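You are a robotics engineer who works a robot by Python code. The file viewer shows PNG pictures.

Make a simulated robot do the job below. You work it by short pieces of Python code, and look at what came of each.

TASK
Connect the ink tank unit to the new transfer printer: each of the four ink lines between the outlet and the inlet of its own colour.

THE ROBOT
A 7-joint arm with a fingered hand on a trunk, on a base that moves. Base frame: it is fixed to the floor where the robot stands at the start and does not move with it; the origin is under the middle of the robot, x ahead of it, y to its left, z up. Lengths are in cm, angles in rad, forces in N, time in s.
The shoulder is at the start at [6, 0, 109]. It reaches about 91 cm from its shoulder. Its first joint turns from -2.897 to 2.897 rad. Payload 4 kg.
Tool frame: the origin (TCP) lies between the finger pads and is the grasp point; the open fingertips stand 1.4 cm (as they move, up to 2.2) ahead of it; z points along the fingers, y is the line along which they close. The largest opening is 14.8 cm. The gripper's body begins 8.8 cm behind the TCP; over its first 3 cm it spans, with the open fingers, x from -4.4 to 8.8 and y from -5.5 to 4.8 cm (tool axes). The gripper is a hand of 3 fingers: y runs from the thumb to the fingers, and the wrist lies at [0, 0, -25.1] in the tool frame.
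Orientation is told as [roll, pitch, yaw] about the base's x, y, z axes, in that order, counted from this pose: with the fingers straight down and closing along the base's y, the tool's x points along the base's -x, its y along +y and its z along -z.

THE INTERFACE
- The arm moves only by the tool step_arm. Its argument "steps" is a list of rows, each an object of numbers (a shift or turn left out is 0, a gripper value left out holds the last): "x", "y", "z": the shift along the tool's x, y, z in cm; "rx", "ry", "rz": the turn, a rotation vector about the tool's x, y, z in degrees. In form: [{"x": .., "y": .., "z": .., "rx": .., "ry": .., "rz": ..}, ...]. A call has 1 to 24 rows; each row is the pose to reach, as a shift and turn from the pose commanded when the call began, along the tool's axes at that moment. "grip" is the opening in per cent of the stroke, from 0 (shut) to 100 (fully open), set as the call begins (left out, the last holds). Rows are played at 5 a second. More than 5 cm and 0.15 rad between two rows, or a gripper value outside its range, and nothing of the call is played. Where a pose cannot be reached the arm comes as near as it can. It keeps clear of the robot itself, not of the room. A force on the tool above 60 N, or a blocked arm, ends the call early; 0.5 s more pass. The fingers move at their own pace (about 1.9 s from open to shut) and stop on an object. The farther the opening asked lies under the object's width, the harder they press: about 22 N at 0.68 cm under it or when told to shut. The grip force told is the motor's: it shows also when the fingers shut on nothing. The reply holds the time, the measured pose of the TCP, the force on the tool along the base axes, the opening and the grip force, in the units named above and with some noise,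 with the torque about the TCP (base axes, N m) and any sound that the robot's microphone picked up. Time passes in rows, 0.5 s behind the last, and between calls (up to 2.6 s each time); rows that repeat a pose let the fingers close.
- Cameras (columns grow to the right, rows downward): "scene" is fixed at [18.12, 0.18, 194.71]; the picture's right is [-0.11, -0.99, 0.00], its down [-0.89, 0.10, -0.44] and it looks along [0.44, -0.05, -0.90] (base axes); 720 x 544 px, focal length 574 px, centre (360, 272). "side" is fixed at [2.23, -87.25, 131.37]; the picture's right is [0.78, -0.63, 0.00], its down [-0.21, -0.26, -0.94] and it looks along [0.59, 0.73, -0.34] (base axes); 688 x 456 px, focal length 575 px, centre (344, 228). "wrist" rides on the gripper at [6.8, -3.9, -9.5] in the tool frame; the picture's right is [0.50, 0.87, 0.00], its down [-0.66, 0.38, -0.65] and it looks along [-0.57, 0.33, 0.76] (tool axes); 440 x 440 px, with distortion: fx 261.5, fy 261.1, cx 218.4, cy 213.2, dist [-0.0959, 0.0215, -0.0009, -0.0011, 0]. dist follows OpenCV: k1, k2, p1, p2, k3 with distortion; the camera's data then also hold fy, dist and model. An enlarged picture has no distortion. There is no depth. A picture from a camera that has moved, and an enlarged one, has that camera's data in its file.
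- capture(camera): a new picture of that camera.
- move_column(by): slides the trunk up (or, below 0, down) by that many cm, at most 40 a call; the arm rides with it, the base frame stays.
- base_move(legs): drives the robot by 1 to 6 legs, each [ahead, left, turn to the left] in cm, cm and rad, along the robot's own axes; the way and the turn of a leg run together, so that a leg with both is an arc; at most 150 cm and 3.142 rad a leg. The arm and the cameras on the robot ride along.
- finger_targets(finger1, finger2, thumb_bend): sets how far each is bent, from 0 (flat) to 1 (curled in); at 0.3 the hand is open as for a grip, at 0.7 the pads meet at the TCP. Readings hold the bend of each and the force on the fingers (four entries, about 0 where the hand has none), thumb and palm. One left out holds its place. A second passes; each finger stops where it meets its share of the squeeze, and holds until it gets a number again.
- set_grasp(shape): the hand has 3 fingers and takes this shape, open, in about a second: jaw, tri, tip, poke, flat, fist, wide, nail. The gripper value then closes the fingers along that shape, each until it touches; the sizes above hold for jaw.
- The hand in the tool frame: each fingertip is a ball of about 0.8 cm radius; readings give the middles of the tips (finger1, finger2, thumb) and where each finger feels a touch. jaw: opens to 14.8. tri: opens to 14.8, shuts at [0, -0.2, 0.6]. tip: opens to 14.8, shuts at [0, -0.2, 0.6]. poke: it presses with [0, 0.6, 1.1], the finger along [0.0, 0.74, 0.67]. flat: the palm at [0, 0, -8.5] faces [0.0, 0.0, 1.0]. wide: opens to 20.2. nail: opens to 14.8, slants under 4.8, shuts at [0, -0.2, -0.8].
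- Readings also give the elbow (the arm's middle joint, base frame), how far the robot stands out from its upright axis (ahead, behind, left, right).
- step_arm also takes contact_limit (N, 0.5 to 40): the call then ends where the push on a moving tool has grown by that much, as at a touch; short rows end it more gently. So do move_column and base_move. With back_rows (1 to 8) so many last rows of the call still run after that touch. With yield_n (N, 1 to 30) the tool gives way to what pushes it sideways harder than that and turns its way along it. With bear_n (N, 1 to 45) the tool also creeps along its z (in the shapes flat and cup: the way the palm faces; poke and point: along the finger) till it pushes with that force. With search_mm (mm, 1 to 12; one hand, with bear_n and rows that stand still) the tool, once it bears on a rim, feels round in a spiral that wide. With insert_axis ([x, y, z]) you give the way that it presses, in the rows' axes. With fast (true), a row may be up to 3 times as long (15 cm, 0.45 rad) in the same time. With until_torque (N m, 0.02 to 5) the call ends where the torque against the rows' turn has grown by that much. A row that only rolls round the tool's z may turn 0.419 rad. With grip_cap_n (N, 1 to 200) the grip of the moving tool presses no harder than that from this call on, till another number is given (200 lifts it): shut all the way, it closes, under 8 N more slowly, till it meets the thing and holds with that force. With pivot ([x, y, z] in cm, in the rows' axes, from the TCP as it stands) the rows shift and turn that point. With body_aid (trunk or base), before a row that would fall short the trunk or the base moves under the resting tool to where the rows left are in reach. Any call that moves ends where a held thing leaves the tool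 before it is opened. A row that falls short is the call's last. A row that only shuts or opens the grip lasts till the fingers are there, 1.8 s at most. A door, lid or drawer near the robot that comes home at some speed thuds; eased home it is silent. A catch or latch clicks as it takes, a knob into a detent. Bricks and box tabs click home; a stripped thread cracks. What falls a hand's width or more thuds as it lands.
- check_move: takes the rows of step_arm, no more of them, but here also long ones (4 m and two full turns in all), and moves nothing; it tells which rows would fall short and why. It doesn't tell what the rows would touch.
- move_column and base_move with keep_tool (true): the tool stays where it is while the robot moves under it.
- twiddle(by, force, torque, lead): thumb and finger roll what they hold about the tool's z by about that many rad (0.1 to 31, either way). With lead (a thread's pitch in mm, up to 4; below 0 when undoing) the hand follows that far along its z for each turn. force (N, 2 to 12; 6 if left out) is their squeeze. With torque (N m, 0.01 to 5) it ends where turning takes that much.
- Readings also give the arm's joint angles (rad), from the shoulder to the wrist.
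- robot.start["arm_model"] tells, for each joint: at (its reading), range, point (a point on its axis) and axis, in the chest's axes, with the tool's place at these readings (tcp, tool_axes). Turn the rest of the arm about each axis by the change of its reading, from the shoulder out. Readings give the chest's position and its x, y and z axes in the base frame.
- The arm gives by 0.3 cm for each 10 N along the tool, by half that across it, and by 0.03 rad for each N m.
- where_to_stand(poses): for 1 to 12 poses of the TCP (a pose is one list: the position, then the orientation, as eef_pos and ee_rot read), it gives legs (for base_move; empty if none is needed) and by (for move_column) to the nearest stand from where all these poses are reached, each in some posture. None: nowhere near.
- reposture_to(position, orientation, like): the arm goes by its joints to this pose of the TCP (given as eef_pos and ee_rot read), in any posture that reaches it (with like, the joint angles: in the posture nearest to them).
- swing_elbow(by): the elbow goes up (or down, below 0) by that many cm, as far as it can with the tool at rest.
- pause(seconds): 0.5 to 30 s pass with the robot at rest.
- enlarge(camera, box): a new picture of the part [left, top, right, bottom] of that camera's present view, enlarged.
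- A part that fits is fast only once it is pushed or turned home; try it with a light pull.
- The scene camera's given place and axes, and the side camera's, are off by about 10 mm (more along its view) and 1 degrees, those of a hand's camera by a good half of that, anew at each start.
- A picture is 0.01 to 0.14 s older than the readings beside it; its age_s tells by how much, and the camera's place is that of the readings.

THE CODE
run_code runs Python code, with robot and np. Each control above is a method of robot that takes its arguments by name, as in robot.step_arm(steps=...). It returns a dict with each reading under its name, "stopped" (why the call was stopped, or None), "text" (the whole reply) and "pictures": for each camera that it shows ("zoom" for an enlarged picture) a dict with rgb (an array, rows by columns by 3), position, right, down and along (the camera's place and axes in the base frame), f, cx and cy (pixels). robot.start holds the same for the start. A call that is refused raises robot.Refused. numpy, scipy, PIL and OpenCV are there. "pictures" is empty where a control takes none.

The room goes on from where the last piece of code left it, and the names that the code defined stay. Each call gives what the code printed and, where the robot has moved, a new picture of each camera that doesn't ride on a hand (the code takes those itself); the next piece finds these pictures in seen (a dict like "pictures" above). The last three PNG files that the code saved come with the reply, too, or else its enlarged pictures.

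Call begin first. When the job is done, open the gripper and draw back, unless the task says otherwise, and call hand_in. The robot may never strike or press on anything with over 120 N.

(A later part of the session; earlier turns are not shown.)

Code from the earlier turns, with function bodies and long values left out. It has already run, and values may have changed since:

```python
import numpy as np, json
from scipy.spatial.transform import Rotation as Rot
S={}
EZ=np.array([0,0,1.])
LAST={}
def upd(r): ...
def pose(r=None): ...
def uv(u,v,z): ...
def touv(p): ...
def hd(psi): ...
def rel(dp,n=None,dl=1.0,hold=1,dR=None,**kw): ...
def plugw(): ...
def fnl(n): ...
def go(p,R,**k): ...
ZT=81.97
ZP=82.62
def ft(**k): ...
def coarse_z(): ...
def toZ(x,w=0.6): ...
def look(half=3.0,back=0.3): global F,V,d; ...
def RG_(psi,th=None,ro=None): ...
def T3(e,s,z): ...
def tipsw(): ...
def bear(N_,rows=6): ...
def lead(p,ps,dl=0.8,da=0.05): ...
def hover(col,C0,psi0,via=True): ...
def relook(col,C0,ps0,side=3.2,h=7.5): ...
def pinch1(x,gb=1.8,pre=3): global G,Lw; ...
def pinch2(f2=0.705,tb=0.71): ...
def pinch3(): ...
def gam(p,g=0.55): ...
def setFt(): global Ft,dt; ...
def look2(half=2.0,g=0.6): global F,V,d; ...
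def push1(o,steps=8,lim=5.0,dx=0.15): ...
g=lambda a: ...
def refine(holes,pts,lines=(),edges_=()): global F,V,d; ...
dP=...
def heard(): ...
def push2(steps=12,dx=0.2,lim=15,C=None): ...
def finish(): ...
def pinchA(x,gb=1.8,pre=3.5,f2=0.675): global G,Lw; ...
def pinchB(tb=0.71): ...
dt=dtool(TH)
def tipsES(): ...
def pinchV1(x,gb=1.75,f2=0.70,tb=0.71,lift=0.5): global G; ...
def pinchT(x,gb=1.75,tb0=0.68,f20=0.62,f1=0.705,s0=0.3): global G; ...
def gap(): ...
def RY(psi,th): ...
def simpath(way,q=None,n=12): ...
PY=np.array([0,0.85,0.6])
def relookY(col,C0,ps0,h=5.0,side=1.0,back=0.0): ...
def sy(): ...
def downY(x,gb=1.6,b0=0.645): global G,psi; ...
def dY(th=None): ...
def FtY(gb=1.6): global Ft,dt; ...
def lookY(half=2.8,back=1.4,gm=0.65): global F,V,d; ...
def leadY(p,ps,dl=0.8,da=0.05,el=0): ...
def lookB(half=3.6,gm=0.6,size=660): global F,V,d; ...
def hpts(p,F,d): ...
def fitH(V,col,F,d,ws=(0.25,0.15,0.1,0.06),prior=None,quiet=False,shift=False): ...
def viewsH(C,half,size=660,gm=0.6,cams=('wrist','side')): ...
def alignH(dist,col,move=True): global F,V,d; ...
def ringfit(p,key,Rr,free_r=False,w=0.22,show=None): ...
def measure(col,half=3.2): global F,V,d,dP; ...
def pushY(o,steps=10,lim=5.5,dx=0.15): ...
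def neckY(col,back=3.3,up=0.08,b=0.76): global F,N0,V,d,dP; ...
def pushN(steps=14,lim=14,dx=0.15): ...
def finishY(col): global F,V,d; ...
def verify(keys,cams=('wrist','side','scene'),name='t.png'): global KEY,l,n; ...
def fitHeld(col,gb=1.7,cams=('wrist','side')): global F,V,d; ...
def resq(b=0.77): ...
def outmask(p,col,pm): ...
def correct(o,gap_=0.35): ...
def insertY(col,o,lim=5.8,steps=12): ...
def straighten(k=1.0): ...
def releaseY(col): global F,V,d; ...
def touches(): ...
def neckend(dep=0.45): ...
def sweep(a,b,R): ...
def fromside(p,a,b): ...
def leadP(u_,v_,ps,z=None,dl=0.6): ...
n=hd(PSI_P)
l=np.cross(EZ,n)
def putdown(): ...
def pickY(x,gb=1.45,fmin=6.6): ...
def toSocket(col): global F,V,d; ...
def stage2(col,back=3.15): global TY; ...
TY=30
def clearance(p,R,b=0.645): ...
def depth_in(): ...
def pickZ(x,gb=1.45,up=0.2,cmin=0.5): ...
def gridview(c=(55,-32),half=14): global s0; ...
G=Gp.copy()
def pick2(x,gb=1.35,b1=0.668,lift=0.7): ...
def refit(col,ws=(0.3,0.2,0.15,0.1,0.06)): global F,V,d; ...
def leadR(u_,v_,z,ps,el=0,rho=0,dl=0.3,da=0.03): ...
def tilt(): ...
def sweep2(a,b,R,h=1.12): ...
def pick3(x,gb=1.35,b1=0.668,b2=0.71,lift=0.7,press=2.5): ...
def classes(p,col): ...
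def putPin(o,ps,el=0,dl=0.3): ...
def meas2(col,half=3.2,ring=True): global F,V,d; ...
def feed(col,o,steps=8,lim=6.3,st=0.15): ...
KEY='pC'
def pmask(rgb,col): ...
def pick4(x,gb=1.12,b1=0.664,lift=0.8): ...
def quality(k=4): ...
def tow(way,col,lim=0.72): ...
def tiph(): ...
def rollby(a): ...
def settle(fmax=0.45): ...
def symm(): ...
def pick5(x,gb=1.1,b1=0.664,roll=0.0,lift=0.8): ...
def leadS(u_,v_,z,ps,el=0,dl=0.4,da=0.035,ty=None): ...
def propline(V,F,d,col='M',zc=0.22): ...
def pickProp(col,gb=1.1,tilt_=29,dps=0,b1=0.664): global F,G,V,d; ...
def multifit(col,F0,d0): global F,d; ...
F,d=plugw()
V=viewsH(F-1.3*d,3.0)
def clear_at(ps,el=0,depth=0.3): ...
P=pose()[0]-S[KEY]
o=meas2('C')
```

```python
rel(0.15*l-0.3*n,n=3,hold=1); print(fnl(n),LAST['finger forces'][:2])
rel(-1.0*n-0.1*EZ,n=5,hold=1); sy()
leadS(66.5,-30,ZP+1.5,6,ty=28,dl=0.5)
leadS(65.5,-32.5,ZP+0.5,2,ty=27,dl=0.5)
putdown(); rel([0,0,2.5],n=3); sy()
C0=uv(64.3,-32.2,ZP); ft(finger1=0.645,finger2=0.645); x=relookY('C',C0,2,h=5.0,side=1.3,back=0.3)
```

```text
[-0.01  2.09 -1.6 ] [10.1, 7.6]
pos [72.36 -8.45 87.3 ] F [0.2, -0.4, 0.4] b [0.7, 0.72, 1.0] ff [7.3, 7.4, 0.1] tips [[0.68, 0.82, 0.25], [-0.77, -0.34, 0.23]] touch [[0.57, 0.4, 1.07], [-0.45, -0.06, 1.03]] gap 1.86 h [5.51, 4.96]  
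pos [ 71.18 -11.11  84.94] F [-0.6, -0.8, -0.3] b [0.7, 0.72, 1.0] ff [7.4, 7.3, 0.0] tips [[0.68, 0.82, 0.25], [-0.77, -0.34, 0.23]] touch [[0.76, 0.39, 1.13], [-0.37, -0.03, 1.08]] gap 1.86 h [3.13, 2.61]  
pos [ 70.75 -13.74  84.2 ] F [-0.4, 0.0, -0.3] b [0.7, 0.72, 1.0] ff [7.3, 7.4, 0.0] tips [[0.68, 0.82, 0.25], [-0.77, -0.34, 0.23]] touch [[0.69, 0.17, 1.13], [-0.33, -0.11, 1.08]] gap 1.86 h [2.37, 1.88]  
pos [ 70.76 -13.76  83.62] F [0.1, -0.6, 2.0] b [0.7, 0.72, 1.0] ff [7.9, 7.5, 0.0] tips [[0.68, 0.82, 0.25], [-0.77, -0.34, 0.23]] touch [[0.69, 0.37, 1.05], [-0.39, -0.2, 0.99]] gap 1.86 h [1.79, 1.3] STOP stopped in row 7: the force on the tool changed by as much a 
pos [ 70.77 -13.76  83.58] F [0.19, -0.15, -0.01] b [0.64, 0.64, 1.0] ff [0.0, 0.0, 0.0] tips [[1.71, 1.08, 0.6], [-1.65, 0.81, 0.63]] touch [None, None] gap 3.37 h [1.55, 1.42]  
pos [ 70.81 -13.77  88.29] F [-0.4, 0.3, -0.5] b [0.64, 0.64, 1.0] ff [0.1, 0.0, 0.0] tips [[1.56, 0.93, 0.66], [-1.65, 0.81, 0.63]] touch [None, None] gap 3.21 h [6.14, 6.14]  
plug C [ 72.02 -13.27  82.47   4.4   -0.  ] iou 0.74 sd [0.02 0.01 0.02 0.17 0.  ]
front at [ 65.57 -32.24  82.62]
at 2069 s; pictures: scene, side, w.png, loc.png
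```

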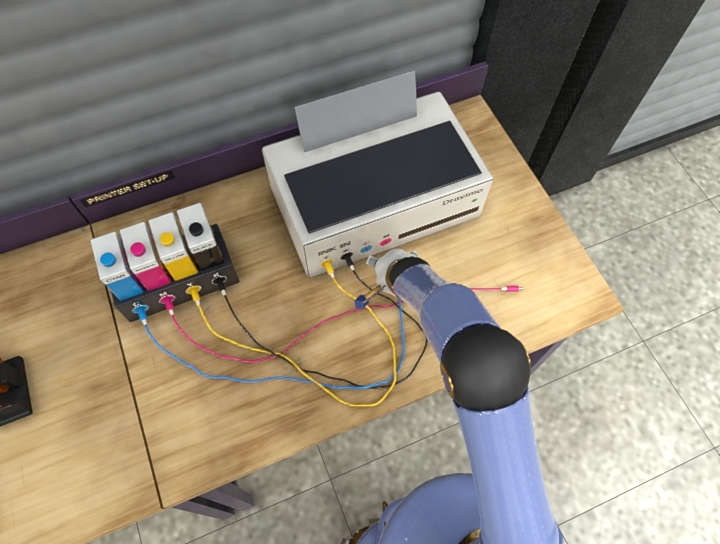

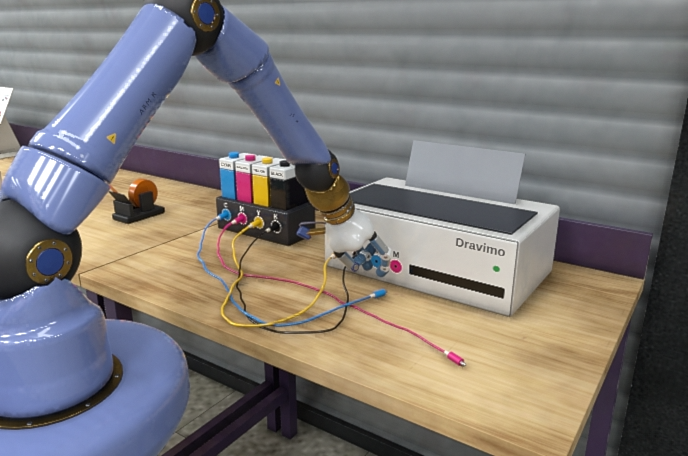

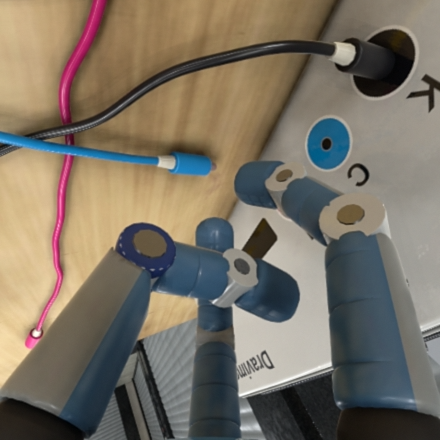

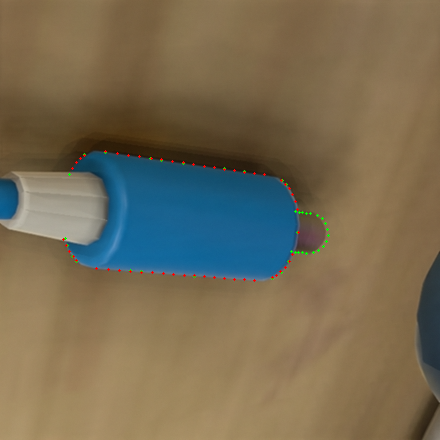

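```python
def tryPick(col,x,gb=1.15,b1=0.662,b2=0.77,roll=0.0,extra=0.0,lim=1.2,dps=0):
    global G,F,d,V
    ps=x[3]+dps; R=RY(ps,TY); R=Rot.from_rotvec(hd(ps)*np.radians(roll)).as_matrix()@R
    G=x[:3]-gb*hd(x[3]); G[2]=ZP
    if clearance(G-R@PY,R)<0.9: raise RuntimeError('too near')
    ft(finger1=0.645,finger2=0.645)
    P=pose()[0]; h=(P+R@PY-G)[2]
    if h>2.6: go(G+min(h,4)*EZ-R@PY,R,dl=1.0,contact_limit=4)
    go(G+1.9*EZ-R@PY,R,dl=0.6,contact_limit=4); upd(robot.pause(seconds=0.5))
    e=G-(pose()[0]+pose()[1]@PY); e[2]=min(0,(ZT+1.55)-(pose()[0]+pose()[1]@PY)[2]); rel(e,n=5,hold=2,contact_limit=3)
    ft(finger1=b1,finger2=b1); upd(robot.pause(seconds=0.5))
    rel([0,0,-0.9],n=22,contact_limit=lim); upd(robot.pause(seconds=0.5))
    if extra: rel([0,0,-extra],n=2,hold=3)
    sy(); ft(finger1=b2,finger2=b2); upd(robot.pause(seconds=0.5)); sy()
    rel([0,0,0.75],n=3,hold=3); q,f=quality(3); a=symm()
    FtY(gb+0.1); F,d=plugw(); F=F-0.15*EZ; V=viewsH(F-1.3*d,3.0); multifit(col,F,d)
    yaw=np.degrees(np.arcsin(dt[0])); print('asym',a)
    return q<0.40 and f>7.6 and abs(a[0])<0.3 and abs(a[1])<0.2 and abs(a[2])<0.17 and tilt()>26 and abs(yaw)<8
def letgo(col):
    global F,d,V
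    rel([0,0,-1.2],n=20,contact_limit=1.0); ft(finger1=0.645,finger2=0.645); rel([0,0,1.2],n=3,hold=2); upd(robot.pause(seconds=0.5))
    F0=F.copy(); F0[2]=ZP; d0=np.r_[d[:2],0]; d0/=np.linalg.norm(d0); V=viewsH(F0-1.3*d0,3.0); multifit(col,F0,d0)
    return np.r_[F[:2],ZP,np.degrees(np.arctan2(d[1],d[0])),0]
for k in range(3):
    print('--- try',k)
    good=tryPick('C',x)
    if good or k==2: break
    x=letgo('C')
print(good)
```

```text
--- try 0
pos [ 69.83 -13.54  83.17] F [-0.59, -0.21, 1.46] b [0.66, 0.66, 1.0] ff [0.1, 1.5, 0.0] tips [[1.35, 0.76, 0.68], [-1.35, 0.78, 0.61]] touch [None, [-1.42, 0.34, 1.44]] gap 2.70 h [0.99, 1.06]  
pos [ 69.77 -13.44  83.25] F [0.78, 0.45, 2.52] b [0.71, 0.68, 1.0] ff [8.1, 10.1, 0.0] tips [[0.92, 0.07, 0.31], [-1.28, 0.36, 0.44]] touch [[0.35, 0.19, 0.61], [-0.89, 0.18, 0.79]] gap 2.22 h [1.05, 1.08]  
touch below tips [0.4  0.16] sep 1.19 forces [7.6  8.03] tips [[0.89, 0.11, 0.26], [-1.36, 0.38, 0.4]]
fitH [ 71.41 -13.27  83.17  13.71  -1.23] sd [0.01 0.01 0.01 0.23 0.17] n [40, 44] pin tip (ahead,left,up) [-4.41 -4.34 -3.31]
pinch 1.38 behind the front, axis 0.54 under the tips tilt 31.3 yaw 9.2
asym [-0.47 -0.27 -0.14]
fitH [ 71.49 -13.23  82.55  13.45  -1.91] sd [0.01 0.01 0.01 0.16 0.14] n [57, 65] pin tip (ahead,left,up) [-4.32 -4.33 -3.95]
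pinch 0.74 behind the front, axis 2.07 under the tips tilt 32.1 yaw 8.8
--- try 1
pos [ 69.31 -13.8   83.07] F [-0.39, 0.41, 1.41] b [0.66, 0.66, 0.99] ff [0.8, 0.1, 0.0] tips [[1.28, 0.78, 0.58], [-1.41, 0.75, 0.61]] touch [[1.23, 0.44, 1.27], None] gap 2.69 h [1.0, 0.95]  
pos [ 69.29 -13.87  83.2 ] F [0.87, 0.9, 2.71] b [0.71, 0.68, 1.0] ff [8.9, 9.2, 0.0] tips [[0.88, 0.2, 0.2], [-1.27, 0.4, 0.46]] touch [[0.38, 0.27, 0.76], [-0.75, 0.18, 0.72]] gap 2.17 h [1.16, 1.03]  
touch below tips [0.37 0.25] sep 1.21 forces [7.63 6.8 ] tips [[0.85, 0.11, 0.19], [-1.44, 0.24, 0.48]]
fitH [ 70.96 -13.78  83.09  13.42  -0.73] sd [0.01 0.01 0.01 0.24 0.2 ] n [43, 51] pin tip (ahead,left,up) [-4.98 -4.71 -3.38]
pinch 1.27 behind the front, axis 0.52 under the tips tilt 30.9 yaw 0.4
asym [-0.59 -0.13 -0.29]
fitH [ 71.03 -13.41  82.52  14.84  -1.54] sd [0.01 0.   0.   0.14 0.13] n [64, 67] pin tip (ahead,left,up) [-4.81 -4.35 -3.97]
pinch 0.64 behind the front, axis 1.94 under the tips tilt 31.7 yaw 1.8
--- try 2
pos [ 68.87 -13.85  83.18] F [-0.03, 0.35, 1.25] b [0.66, 0.66, 1.0] ff [0.9, 0.2, 0.1] tips [[1.35, 0.76, 0.61], [-1.31, 0.86, 0.61]] touch [[1.34, 0.42, 1.41], None] gap 2.66 h [1.05, 1.12]  
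pos [ 68.89 -13.88  83.22] F [0.56, -0.59, 2.22] b [0.68, 0.71, 1.0] ff [8.8, 8.2, 0.0] tips [[1.31, 0.45, 0.35], [-0.86, 0.2, 0.26]] touch [[0.84, 0.19, 0.61], [-0.4, 0.25, 0.72]] gap 2.19 h [1.16, 1.13]  
touch below tips [0.17 0.33] sep 1.21 forces [7.6 7.4] tips [[1.29, 0.35, 0.49], [-0.95, 0.01, 0.31]]
fitH [ 70.18 -13.62  83.2    5.93   0.02] sd [0.01 0.01 0.01 0.25 0.23] n [47, 40] pin tip (ahead,left,up) [-5.7  -4.45 -3.27]
pinch 1.14 behind the front, axis 0.45 under the tips tilt 30.0 yaw -9.0
asym [0.34 0.34 0.18]
False
at 2122 s; pictures: scene, side, loc.png
```

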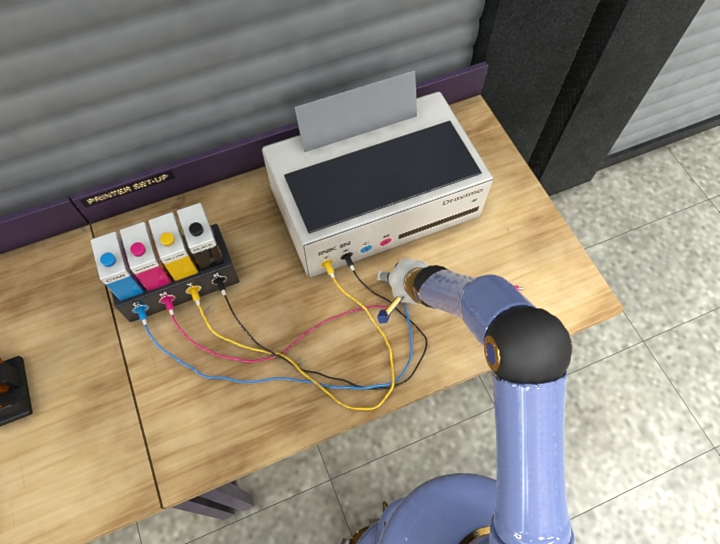

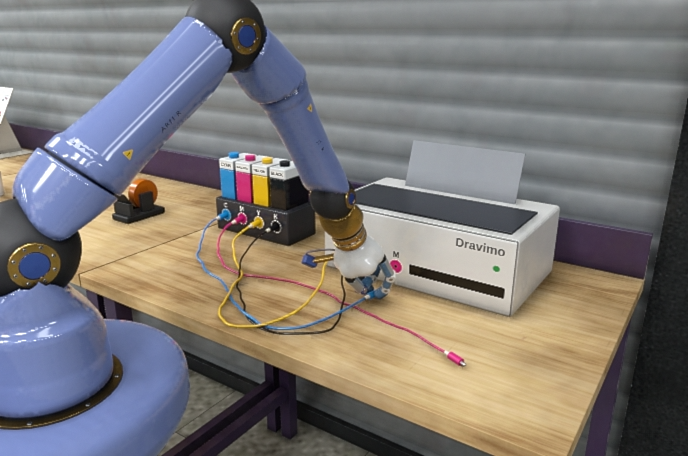

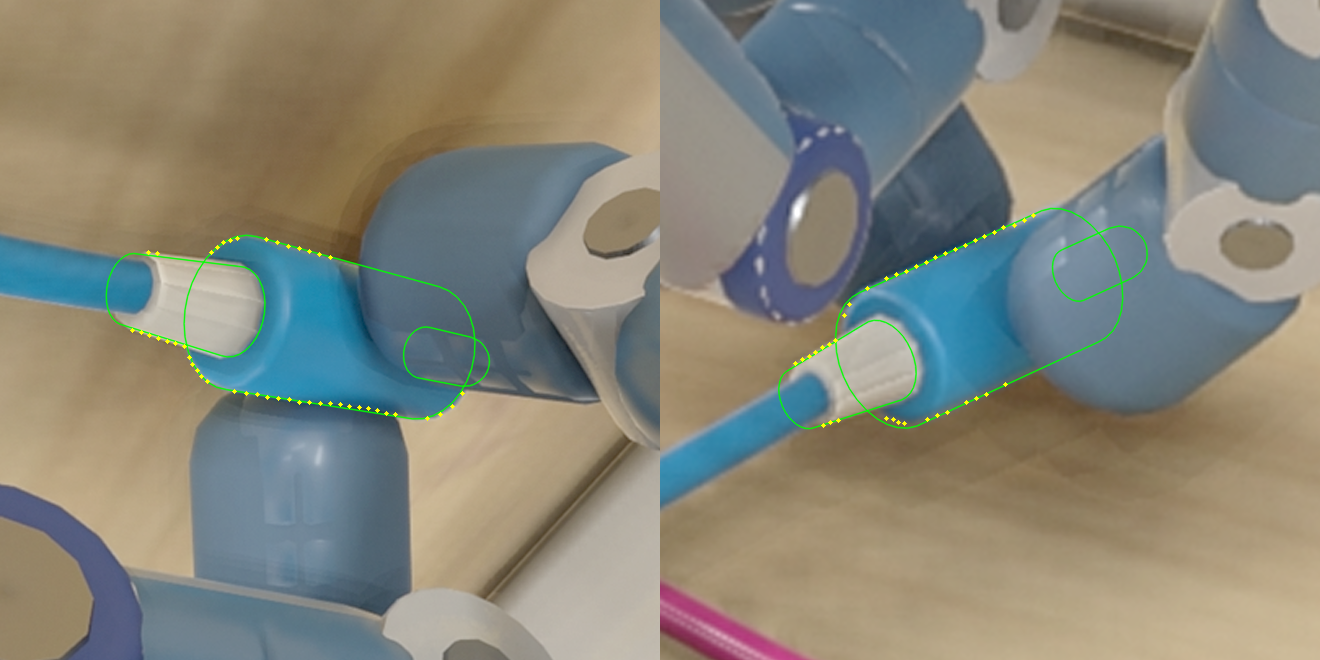

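```python
rel([0,0,-1.0],n=22,contact_limit=2.0); upd(robot.pause(seconds=0.5)); sy()
ft(finger1=0.77); upd(robot.pause(seconds=0.5)); sy()
rel([0,0,0.75],n=3,hold=3); quality(3); print(symm()); F,d=plugw(); V=viewsH(F-1.3*d,3.0); multifit('C',F,d)
```

```text
pos [ 68.81 -13.92  83.37] F [-0.07, -0.15, 1.26] b [0.68, 0.71, 1.0] ff [7.8, 8.1, 0.0] tips [[1.17, 0.41, 0.36], [-0.95, 0.01, 0.31]] touch [[0.66, 0.26, 0.55], [-0.34, 0.17, 0.85]] gap 2.16 h [1.28, 1.14]  
pos [ 68.83 -13.91  83.37] F [0.91, 0.2, 1.43] b [0.69, 0.71, 1.0] ff [9.2, 9.1, 0.1] tips [[1.17, 0.41, 0.36], [-0.95, 0.01, 0.31]] touch [[0.69, 0.34, 0.7], [-0.36, 0.09, 0.92]] gap 2.16 h [1.28, 1.15]  
touch below tips [0.24 0.47] sep 1.03 forces [8.5  8.77] tips [[1.14, 0.27, 0.3], [-0.86, -0.05, 0.25]]
[0.28 0.32 0.05]
fitH [ 70.35 -13.44  83.28  12.97   1.97] sd [0.01 0.01 0.01 0.23 0.22] n [51, 47] pin tip (ahead,left,up) [-5.47 -4.21 -3.15]
pinch 1.26 behind the front, axis 0.73 under the tips tilt 27.9 yaw -1.9
at 2130 s; pictures: scene, side, loc.png
```

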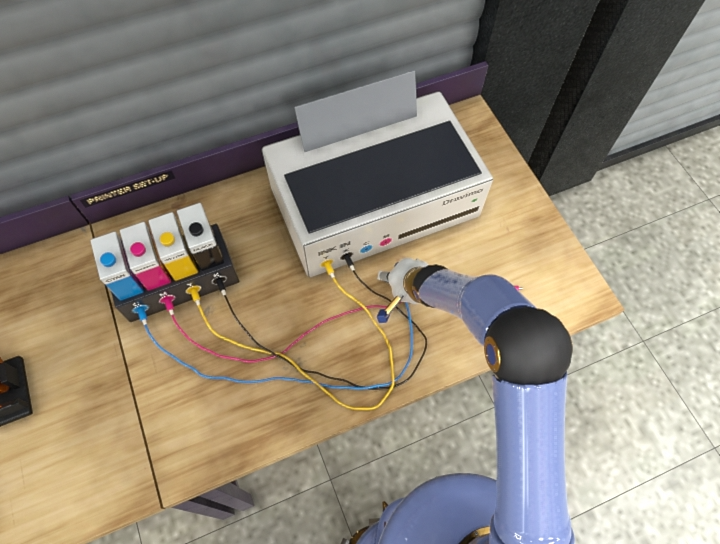

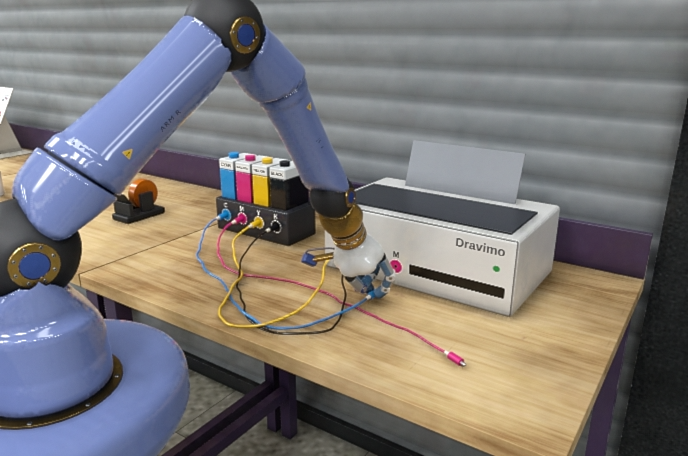

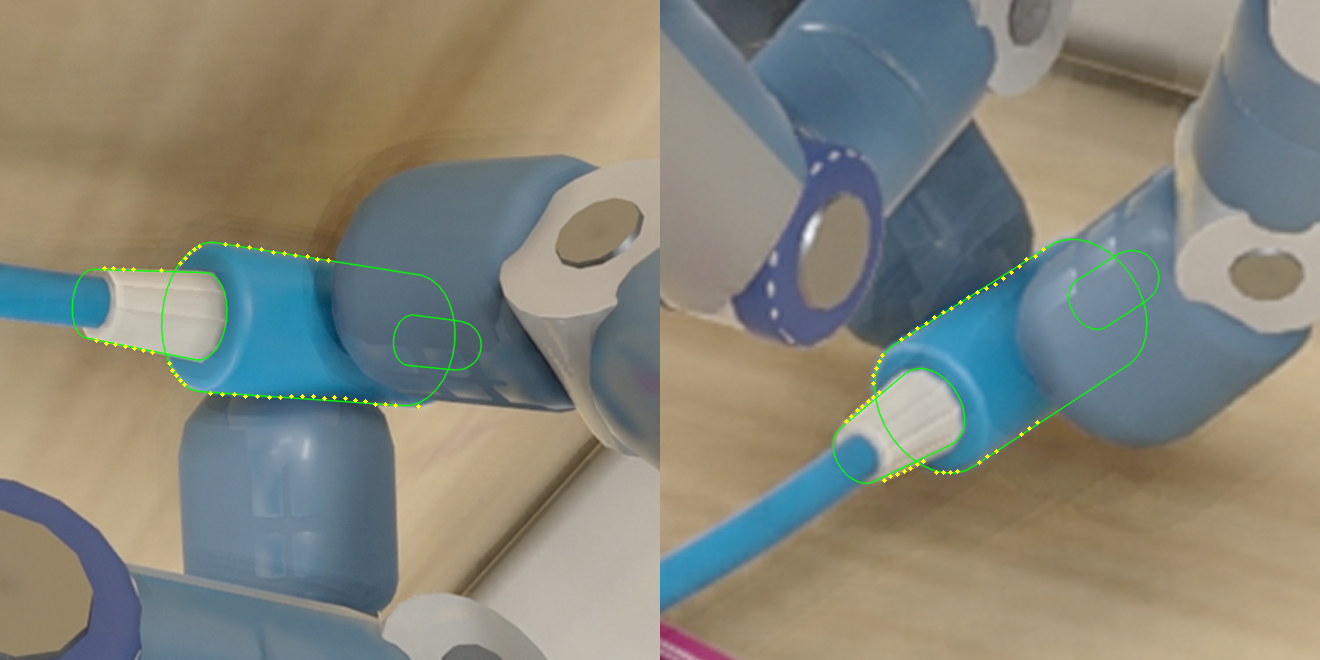

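```python
ROLL=0.0; LOG=[]
def tryPick(col,x,gb=1.15,b1=0.662,b2=0.77,dps=0,f0=0.22):
    global G,F,d,V,ROLL
    ps=x[3]+dps; R=RY(ps,TY); R=Rot.from_rotvec(hd(ps)*np.radians(ROLL)).as_matrix()@R
    G=x[:3]-gb*hd(x[3]); G[2]=ZP
    if clearance(G-R@PY,R)<0.9: raise RuntimeError('too near')
    ft(finger1=0.645,finger2=0.645)
    P=pose()[0]; h=(P+R@PY-G)[2]
    if h>2.6: go(G+min(h,4)*EZ-R@PY,R,dl=1.0,contact_limit=4)
    go(G+1.9*EZ-R@PY,R,dl=0.6,contact_limit=4); upd(robot.pause(seconds=0.5))
    e=G-(pose()[0]+pose()[1]@PY); e[2]=min(0,(ZT+1.5)-(pose()[0]+pose()[1]@PY)[2]); rel(e,n=5,hold=2,contact_limit=3)
    ft(finger1=b1,finger2=b1); upd(robot.pause(seconds=0.5))
    for i in range(30):
        rel([0,0,-0.035],n=1,hold=2)
        if LAST['stopped']: break
        if max(LAST['finger forces'][:2])>0.35 or (LAST['mean force'][2]>f0+0.3): break
    upd(robot.pause(seconds=0.5)); ff=LAST['finger forces'][:2]; pre=(LAST['mean force'][2],ff,pose()[0][2])
    sy(); ft(finger1=b2,finger2=b2); upd(robot.pause(seconds=0.5)); sy(); sq=LAST['finger forces'][:2]
    rel([0,0,0.75],n=3,hold=3); q,f=quality(3); a=symm()
    FtY(gb+0.1); F,d=plugw(); F=F-0.15*EZ; V=viewsH(F-1.3*d,3.0); multifit(col,F,d)
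    yaw=np.degrees(np.arcsin(dt[0])); print('asym',a,'roll',ROLL); LOG.append((pre,sq,q,f,a,tilt(),yaw))
    ROLL+=float(np.clip(2.0*a[0],-0.8,0.8))
    return q<0.38 and f>7.9 and abs(a[0])<0.3 and abs(a[1])<0.22 and abs(a[2])<0.17 and tilt()>26 and abs(yaw)<9
def letgo(col,fwd=0):
    global F,d,V
    if fwd: rel(fwd*hd(np.degrees(np.arctan2(d[1],d[0]))),n=3,hold=1); F,d=plugw()
    rel([0,0,-1.2],n=20,contact_limit=1.0); ft(finger1=0.645,finger2=0.645); rel([0,0,1.2],n=3,hold=2); upd(robot.pause(seconds=0.5))
    F0=F.copy(); F0[2]=ZP; d0=np.r_[d[:2],0]; d0/=np.linalg.norm(d0); V=viewsH(F0-1.3*d0,3.0); multifit(col,F0,d0)
    return np.r_[F[:2],ZP,np.degrees(np.arctan2(d[1],d[0])),0]
for k in range(3):
    print('--- try',k); x=letgo('C',fwd=float(np.clip(65.5-touv(F)[0],0,1.2)))
    good=tryPick('C',x)
    if good: break
print(good)
```

```text
--- try 0
fitH [ 71.51 -13.08  82.57  12.02  -1.06] sd [0.01 0.   0.   0.12 0.13] n [71, 65] pin tip (ahead,left,up) [-4.26 -4.21 -3.91]
pinch 0.45 behind the front, axis 1.96 under the tips tilt 30.9 yaw -2.9
pos [ 69.56 -13.51  83.31] F [-0.26, -0.04, 0.14] b [0.66, 0.66, 1.0] ff [0.1, 0.0, 0.0] tips [[1.45, 0.81, 0.56], [-1.39, 0.77, 0.6]] touch [None, None] gap 2.84 h [1.26, 1.21]  
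pos [ 69.45 -13.56  83.44] F [0.42, -0.36, 2.67] b [0.68, 0.69, 1.0] ff [7.1, 7.3, 0.1] tips [[1.04, 0.32, 0.58], [-1.13, 0.33, 0.49]] touch [[0.58, 0.22, 0.79], [-0.56, 0.24, 0.83]] gap 2.17 h [1.13, 1.21]  
touch below tips [0.6 0.7] sep 1.15 forces [5.77 5.87] tips [[1.01, 0.3, 0.5], [-0.9, 0.27, 0.45]]
fitH [ 70.89 -13.18  82.93  11.64   2.42] sd [0.01 0.01 0.01 0.23 0.23] n [41, 50] pin tip (ahead,left,up) [-4.89 -4.13 -3.49]
pinch 0.93 behind the front, axis 0.82 under the tips tilt 27.7 yaw -0.6
asym [0.11 0.03 0.05] roll 0.0
--- try 1
fitH [ 71.72 -12.99  82.5   11.51  -0.56] sd [0.01 0.01 0.01 0.15 0.16] n [70, 52] pin tip (ahead,left,up) [-4.03 -4.19 -3.97]
pinch 0.52 behind the front, axis 2.24 under the tips tilt 30.6 yaw -0.7
pose error 0.39 0.36
pos [ 69.71 -13.33  83.17] F [0.45, 0.21, 2.04] b [0.67, 0.66, 1.0] ff [0.3, 1.8, 0.1] tips [[1.21, 0.7, 0.39], [-1.37, 0.62, 0.55]] touch [[0.54, 0.7, 0.55], [-1.32, 0.31, 1.24]] gap 2.59 h [1.22, 1.02]  
pos [ 69.73 -13.37  83.29] F [1.35, 0.33, 3.01] b [0.7, 0.68, 1.0] ff [8.8, 9.9, 0.1] tips [[0.89, 0.22, 0.24], [-1.27, 0.43, 0.39]] touch [[0.46, 0.28, 0.74], [-0.79, 0.22, 0.65]] gap 2.18 h [1.23, 1.18]  
touch below tips [0.37 0.29] sep 1.20 forces [7.5  7.33] tips [[0.93, 0.28, 0.29], [-1.29, 0.33, 0.39]]
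fitH [ 71.09 -13.09  83.11  15.38  -0.91] sd [0.01 0.01 0.01 0.18 0.15] n [43, 51] pin tip (ahead,left,up) [-4.66 -4.05 -3.36]
pinch 1.02 behind the front, axis 0.54 under the tips tilt 30.7 yaw 3.8
asym [-0.36 -0.05 -0.1 ] roll 0.21999999999999997
--- try 2
fitH [ 71.67 -12.97  82.57  13.65  -1.07] sd [0.01 0.01 0.   0.12 0.12] n [71, 66] pin tip (ahead,left,up) [-4.08 -4.12 -3.91]
pinch 0.32 behind the front, axis 2.21 under the tips tilt 30.9 yaw 1.9
pos [ 69.58 -13.48  83.24] F [-0.03, 0.11, 0.42] b [0.66, 0.66, 1.0] ff [0.5, 0.1, 0.0] tips [[1.35, 0.77, 0.57], [-1.37, 0.85, 0.48]] touch [[1.08, 0.4, 1.16], None] gap 2.72 h [1.14, 1.3]  
pos [ 69.55 -13.42  83.35] F [0.82, -0.68, 2.84] b [0.69, 0.71, 1.0] ff [8.7, 8.3, 0.0] tips [[1.17, 0.38, 0.38], [-1.0, 0.26, 0.27]] touch [[0.65, 0.36, 0.48], [-0.51, 0.2, 0.81]] gap 2.18 h [1.23, 1.29]  
touch below tips [0.21 0.42] sep 1.17 forces [8.   7.57] tips [[1.12, 0.31, 0.34], [-1.02, 0.04, 0.34]]
fitH [ 71.08 -13.06  83.12  10.59   0.61] sd [0.01 0.01 0.01 0.2  0.17] n [47, 44] pin tip (ahead,left,up) [-4.67 -4.09 -3.34]
pinch 1.35 behind the front, axis 0.59 under the tips tilt 29.5 yaw -3.0
asym [0.1  0.27 0.  ] roll -0.5
False
at 2196 s; pictures: scene, side, loc.png
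```

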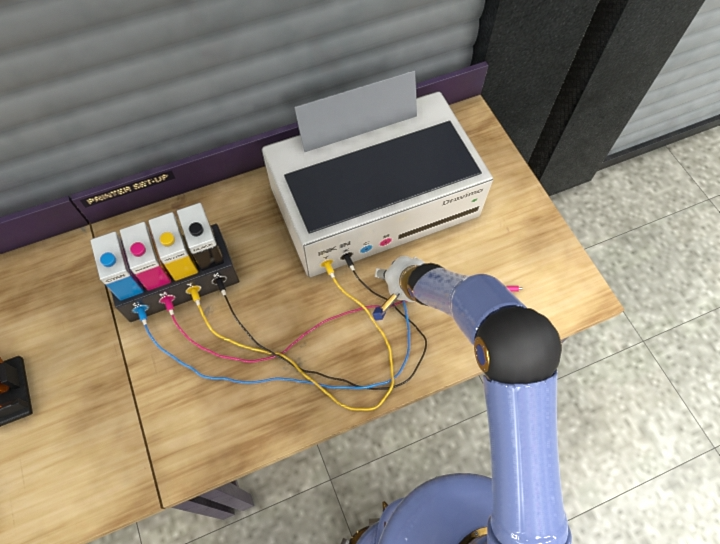

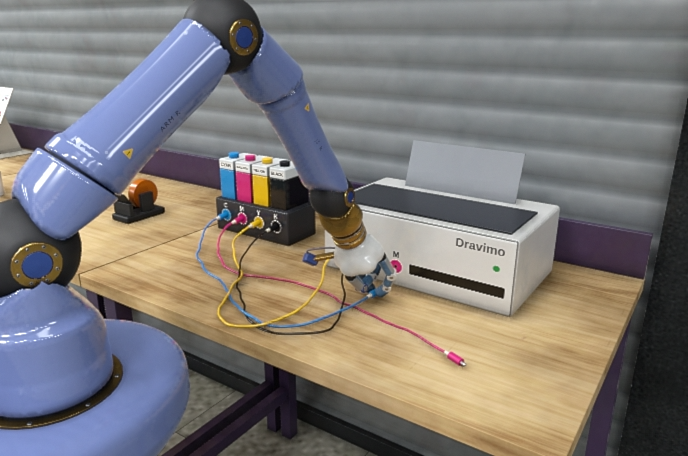

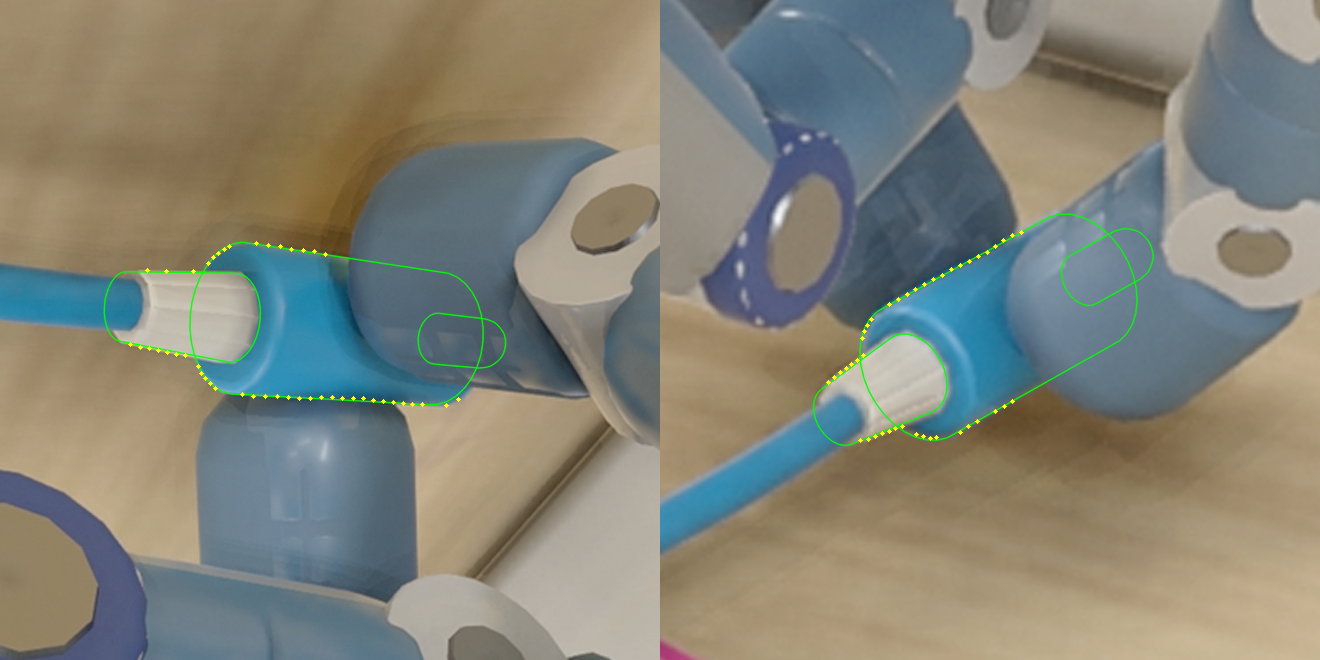

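```python
leadS(66,-30,ZP+2.2,14,el=5,dl=0.35); q,f=quality(2)
if q<0.58:
    leadS(66.8,-27.9,S[KEY][2],16.4,el=1,dl=0.35); q,f=quality(2)
refit('C')
if q<0.58 and tilt()>25:
    putPin([-0.7,0,0],16.4,el=0.5); o=meas2('C'); quality(2)
```

```text
pos [ 70.24 -11.38  85.44] F [0.4, -0.4, -0.5] b [0.69, 0.71, 1.0] ff [7.9, 7.6, 0.0] tips [[1.12, 0.31, 0.34], [-1.02, 0.04, 0.34]] touch [[0.62, 0.29, 0.53], [-0.54, 0.18, 0.86]] gap 2.16 h [3.37, 3.21]  
touch below tips [0.17 0.44] sep 1.16 forces [7.9 7.6] tips [[1.12, 0.31, 0.34], [-1.02, 0.04, 0.34]]
pos [70.17 -9.19 87.42] F [0.5, 0.3, 0.8] b [0.69, 0.71, 1.0] ff [8.0, 7.6, 0.0] tips [[1.12, 0.31, 0.34], [-1.03, 0.23, 0.24]] touch [[0.63, 0.21, 0.49], [-0.52, 0.25, 0.93]] gap 2.15 h [5.31, 5.37]  
touch below tips [0.25 0.51] sep 1.12 forces [7.95 7.6 ] tips [[1.12, 0.31, 0.34], [-0.88, 0.19, 0.33]]
fitH [71.75 -8.63 86.66 17.47  3.12] sd [0.01 0.01 0.01 0.23 0.21] n [42, 48] pin tip (ahead,left,up) [-2.78  0.08  0.25]
pinch 1.28 behind the front, axis 0.65 under the tips tilt 27.5 yaw -2.0
clear 1.4 at 3 mm 0.4
pos [72.04 -8.72 87.18] F [0.31, -0.42, -0.41] b [0.69, 0.71, 1.0] ff [7.8, 7.5, 0.0] tips [[1.12, 0.31, 0.34], [-0.88, 0.19, 0.33]] touch [[0.62, 0.2, 0.58], [-0.46, 0.31, 0.84]] gap 2.00 h [5.05, 5.01]  
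fitH [73.52 -8.09 86.44 18.59  1.69] sd [0.01 0.01 0.01 0.33 0.32] n [47, 35] pin tip (ahead,left,up) [-0.92  0.11  0.  ]
touch below tips [0.27 0.43] sep 1.14 forces [7.8  7.45] tips [[1.12, 0.31, 0.34], [-0.88, 0.19, 0.33]]
at 2207 s; pictures: scene, side, loc.png
```

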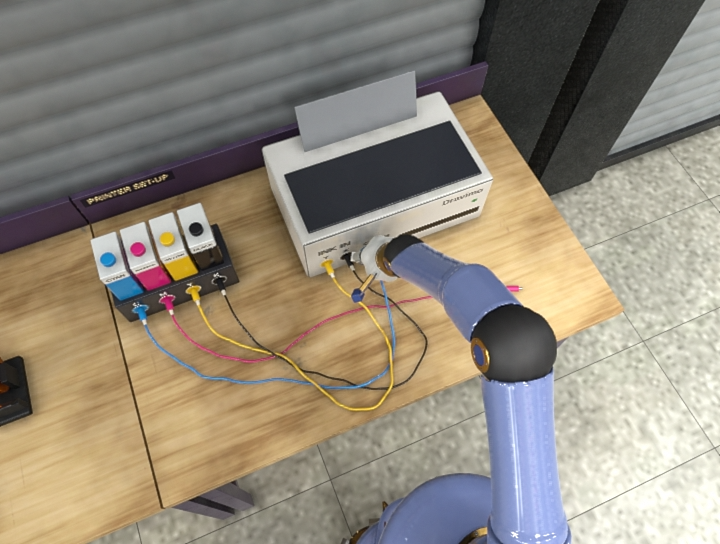

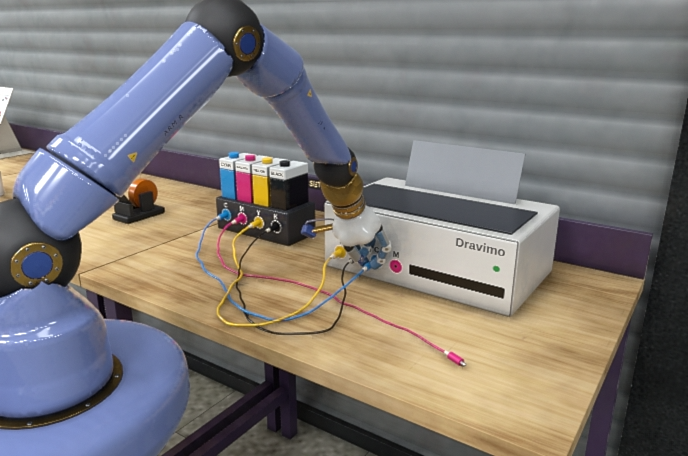

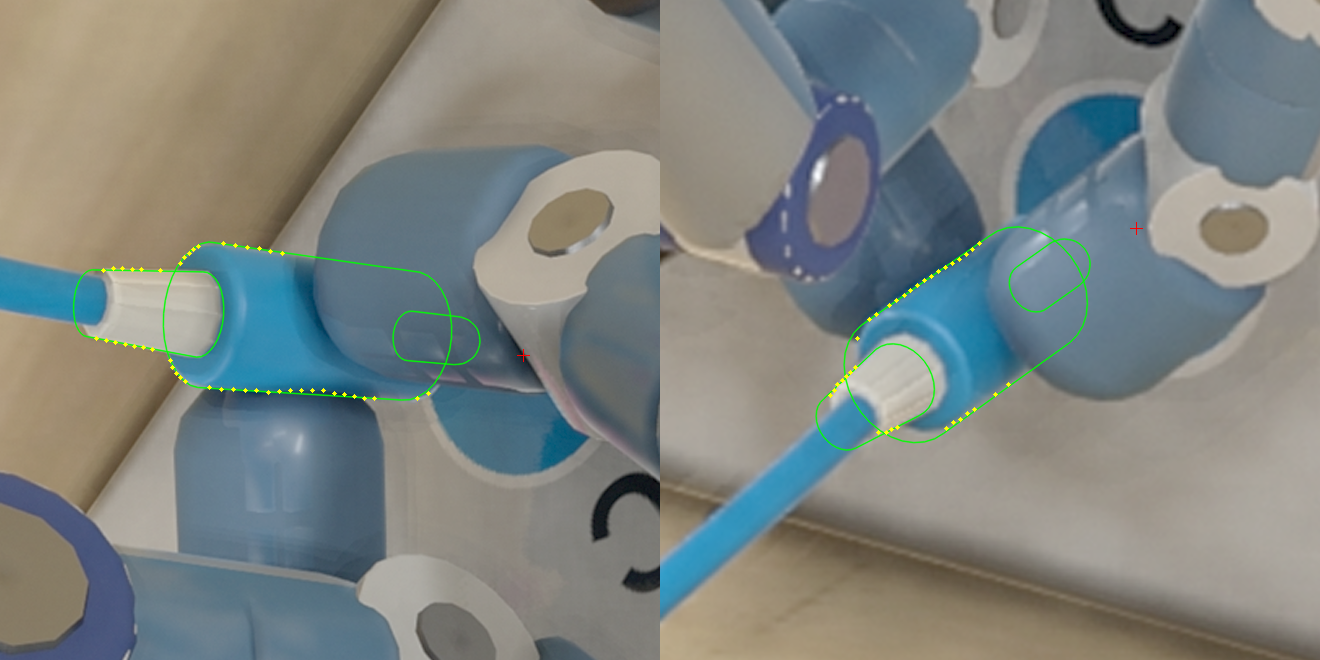

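```python
def meas3(col):
    global F,d,V,dP
    F,d=plugw(); V=viewsH(F-1.0*d,3.2); w0=V[0]['position'].copy()
    V=[ringfit(p,KEY,1.40)[0] for p in V]; dP=V[0]['position']-w0
    multifit(col,F+dP,d); q=F+0.9*d-S[KEY]; o=np.array([q@n,q@l,q[2]]); F=F-dP; setFt(); return o
o=meas3('C'); print(o,dP)
```

```text
ring pC [-0.07 -0.08  0.  ] 29
ring pC [-0. -0.  0.] 25
fitH [73.63 -8.12 86.5  18.57  1.79] sd [0.01 0.01 0.01 0.22 0.22] n [48, 44] pin tip (ahead,left,up) [-0.83  0.06  0.06]
pinch 1.30 behind the front, axis 0.55 under the tips tilt 26.2 yaw 0.1
[-0.83  0.06  0.06] [0.06 0.   0.09]
at 2207 s; pictures: loc.png
```

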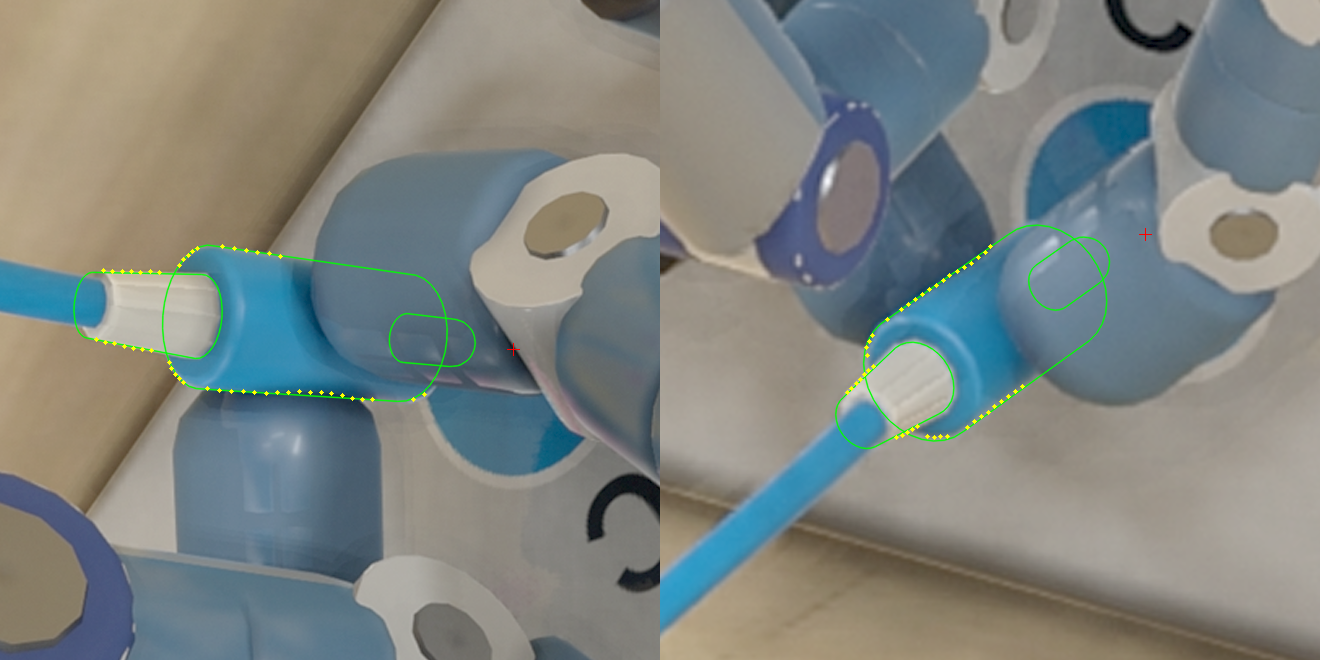

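```python
_meas2=meas2
meas2=lambda col: measure(col)
rel(-o[1]*l-o[2]*EZ+(-o[0]-0.25)*n,n=4,hold=3,contact_limit=3); o=measure('C'); print(o)
o=feed('C',o,steps=6,lim=4.2); depth_in()
```

```text
ring pC [0.06 0.01 0.  ] 20
ring pC [-0. -0. -0.] 28
fitH [74.18 -8.   86.33 18.1   1.41] sd [0.01 0.01 0.01 0.23 0.21] n [48, 38] pin tip (ahead,left,up) [-0.26  0.01 -0.11]
[-0.26  0.01 -0.11]
0 [-0.46  0.02 -0.04] [7.7, 7.4] tcp [-2.65 -0.22  0.78] 
ring pC [0.04 0.06 0.  ] 18
ring pC [-0. -0. -0.] 25
fitH [74.31 -7.97 86.41 19.62  2.21] sd [0.01 0.01 0.01 0.23 0.22] n [49, 43] pin tip (ahead,left,up) [-0.13  0.02 -0.02]
1 [-2.1  -0.86 -0.27] [7.6, 8.1] tcp [-2.45 -0.19  0.72] 
ring pC [ 0.05 -0.01  0.  ] 20
ring pC [ 0. -0. -0.] 24
fitH [74.42 -7.94 86.4  19.09  1.82] sd [0.01 0.01 0.01 0.24 0.23] n [49, 43] pin tip (ahead,left,up) [-0.02  0.01 -0.04]
2 [-1.7  -0.35  0.34] [7.8, 7.8] tcp [-2.46 -0.18  0.72] 
ring pC [-0.01 -0.03  0.  ] 20
ring pC [-0.   -0.01 -0.  ] 23
fitH [74.45 -7.95 86.39 19.4   2.55] sd [0.01 0.01 0.01 0.27 0.27] n [48, 46] pin tip (ahead,left,up) [ 0.01 -0.   -0.03]
3 [-3.1  -0.85  0.04] [7.9, 8.3] tcp [-2.23 -0.14  0.69] 
ring pC [ 0.04 -0.06 -0.  ] 20
ring pC [ 0. -0. -0.] 22
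fitH [74.52 -7.91 86.4  18.84  2.6 ] sd [0.01 0.01 0.01 0.25 0.25] n [49, 47] pin tip (ahead,left,up) [ 0.09  0.01 -0.02]
4 [-3.99 -0.71  0.07] [8.2, 8.4] tcp [-2.09 -0.17  0.69] 
ring pC [ 0.02 -0.05 -0.  ] 21
ring pC [ 0.   -0.01 -0.  ] 22
fitH [74.59 -7.9  86.4  19.25  2.39] sd [0.01 0.01 0.01 0.25 0.25] n [47, 43] pin tip (ahead,left,up) [ 0.16  0.   -0.03]
5 [-5.22 -0.66  0.52] [8.5, 8.5] tcp [-1.97 -0.22  0.78] 
ring pC [ 0.06  0.03 -0.  ] 22
ring pC [ 0. -0. -0.] 22
fitH [74.62 -7.92 86.38 19.66  2.74] sd [0.01 0.01 0.01 0.22 0.21] n [50, 44] pin tip (ahead,left,up) [ 0.18 -0.01 -0.04]
touch [-1.77  0.4   0.29]
touch [-1.62 -0.65  0.03]
pinch 1.23 behind the front, axis 0.63 under the tips tilt 25.1 yaw 1.2
at 2216 s; pictures: scene, side, loc.png
```

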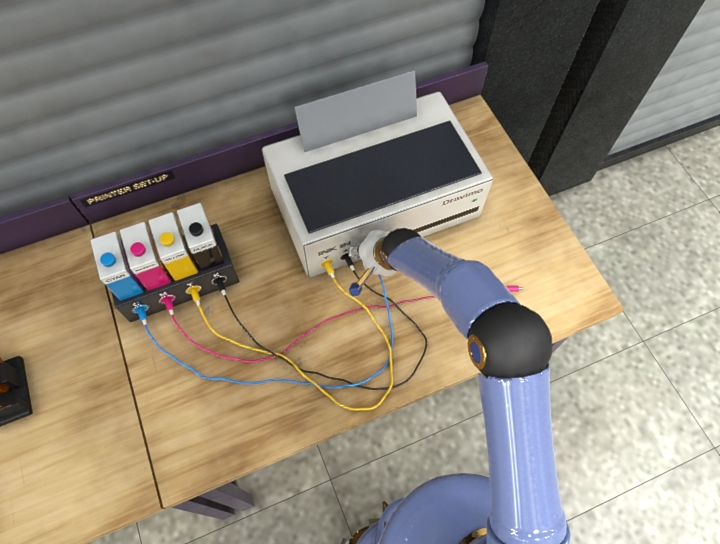

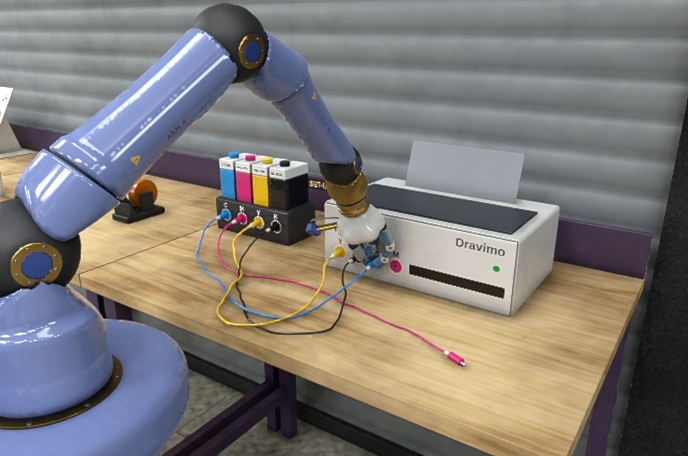

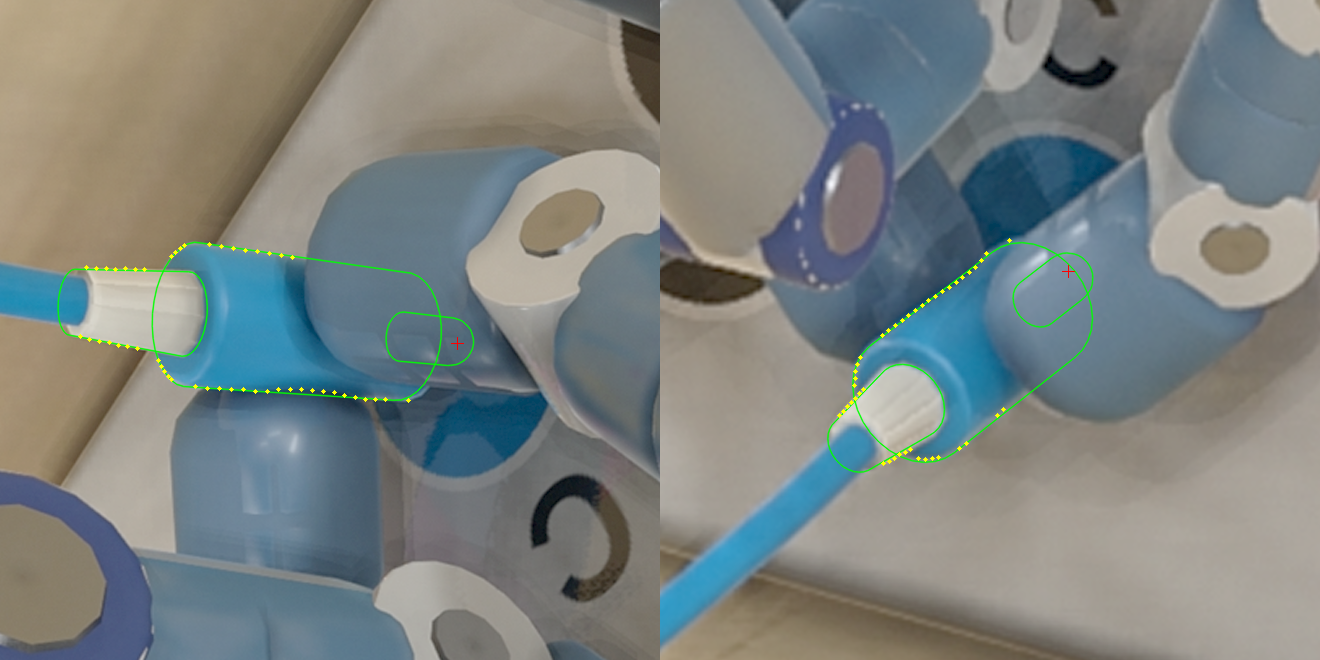

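```python
rel(0.08*l+0.05*EZ+0.08*n,n=2,hold=3); print(fnl(n)); o=measure('C')
o=feed('C',o,steps=4,lim=8.0); depth_in()
```

```text
[-4.85 -0.54 -0.26]
ring pC [ 0.03 -0.1  -0.  ] 22
ring pC [ 0.   -0.01  0.  ] 20
fitH [74.66 -7.9  86.43 20.09  1.19] sd [0.01 0.01 0.01 0.2  0.19] n [51, 48] pin tip (ahead,left,up) [ 0.22 -0.   -0.01]
0 [-5.53 -1.48  0.35] [8.1, 9.3] tcp [-1.93 -0.14  0.73] 
ring pC [-0.06 -0.02  0.  ] 22
ring pC [ 0.   -0.01 -0.  ] 19
fitH [74.68 -7.86 86.39 18.14  2.67] sd [0.01 0.01 0.01 0.22 0.21] n [53, 45] pin tip (ahead,left,up) [ 0.25 -0.   -0.03]
1 [-6.73 -0.8   0.59] [8.8, 9.3] tcp [-1.78 -0.09  0.98] 
ring pC [0.07 0.12 0.  ] 19
ring pC [-0. -0.  0.] 14
fitH [74.66 -7.87 86.39 18.06  2.17] sd [0.01 0.01 0.01 0.21 0.21] n [52, 41] pin tip (ahead,left,up) [ 0.24 -0.   -0.04]
2 [-7.62 -0.79  0.63] [8.9, 10.1] tcp [-1.57 -0.1   0.72] 
ring pC [ 0.02 -0.08  0.  ] 20
ring pC [-0.01 -0.01 -0.  ] 11
fitH [74.75 -7.85 86.38 18.77  2.98] sd [0.01 0.01 0.01 0.23 0.23] n [51, 45] pin tip (ahead,left,up) [ 0.33 -0.   -0.03]
3 [-8.43 -0.47  0.57] [9.1, 9.9] tcp [-1.48 -0.2   0.74] 
ring pC [-0.04  0.    0.  ] 20
ring pC [-0.01 -0.01 -0.  ] 14
fitH [74.77 -7.85 86.39 19.15  3.87] sd [0.01 0.01 0.01 0.23 0.23] n [51, 47] pin tip (ahead,left,up) [ 0.35  0.   -0.01]
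touch [-1.5   0.44  0.2 ]
touch [-1.27 -0.57 -0.07]
pinch 0.98 behind the front, axis 0.64 under the tips tilt 23.9 yaw 0.7
at 2222 s; pictures: scene, side, loc.png
```

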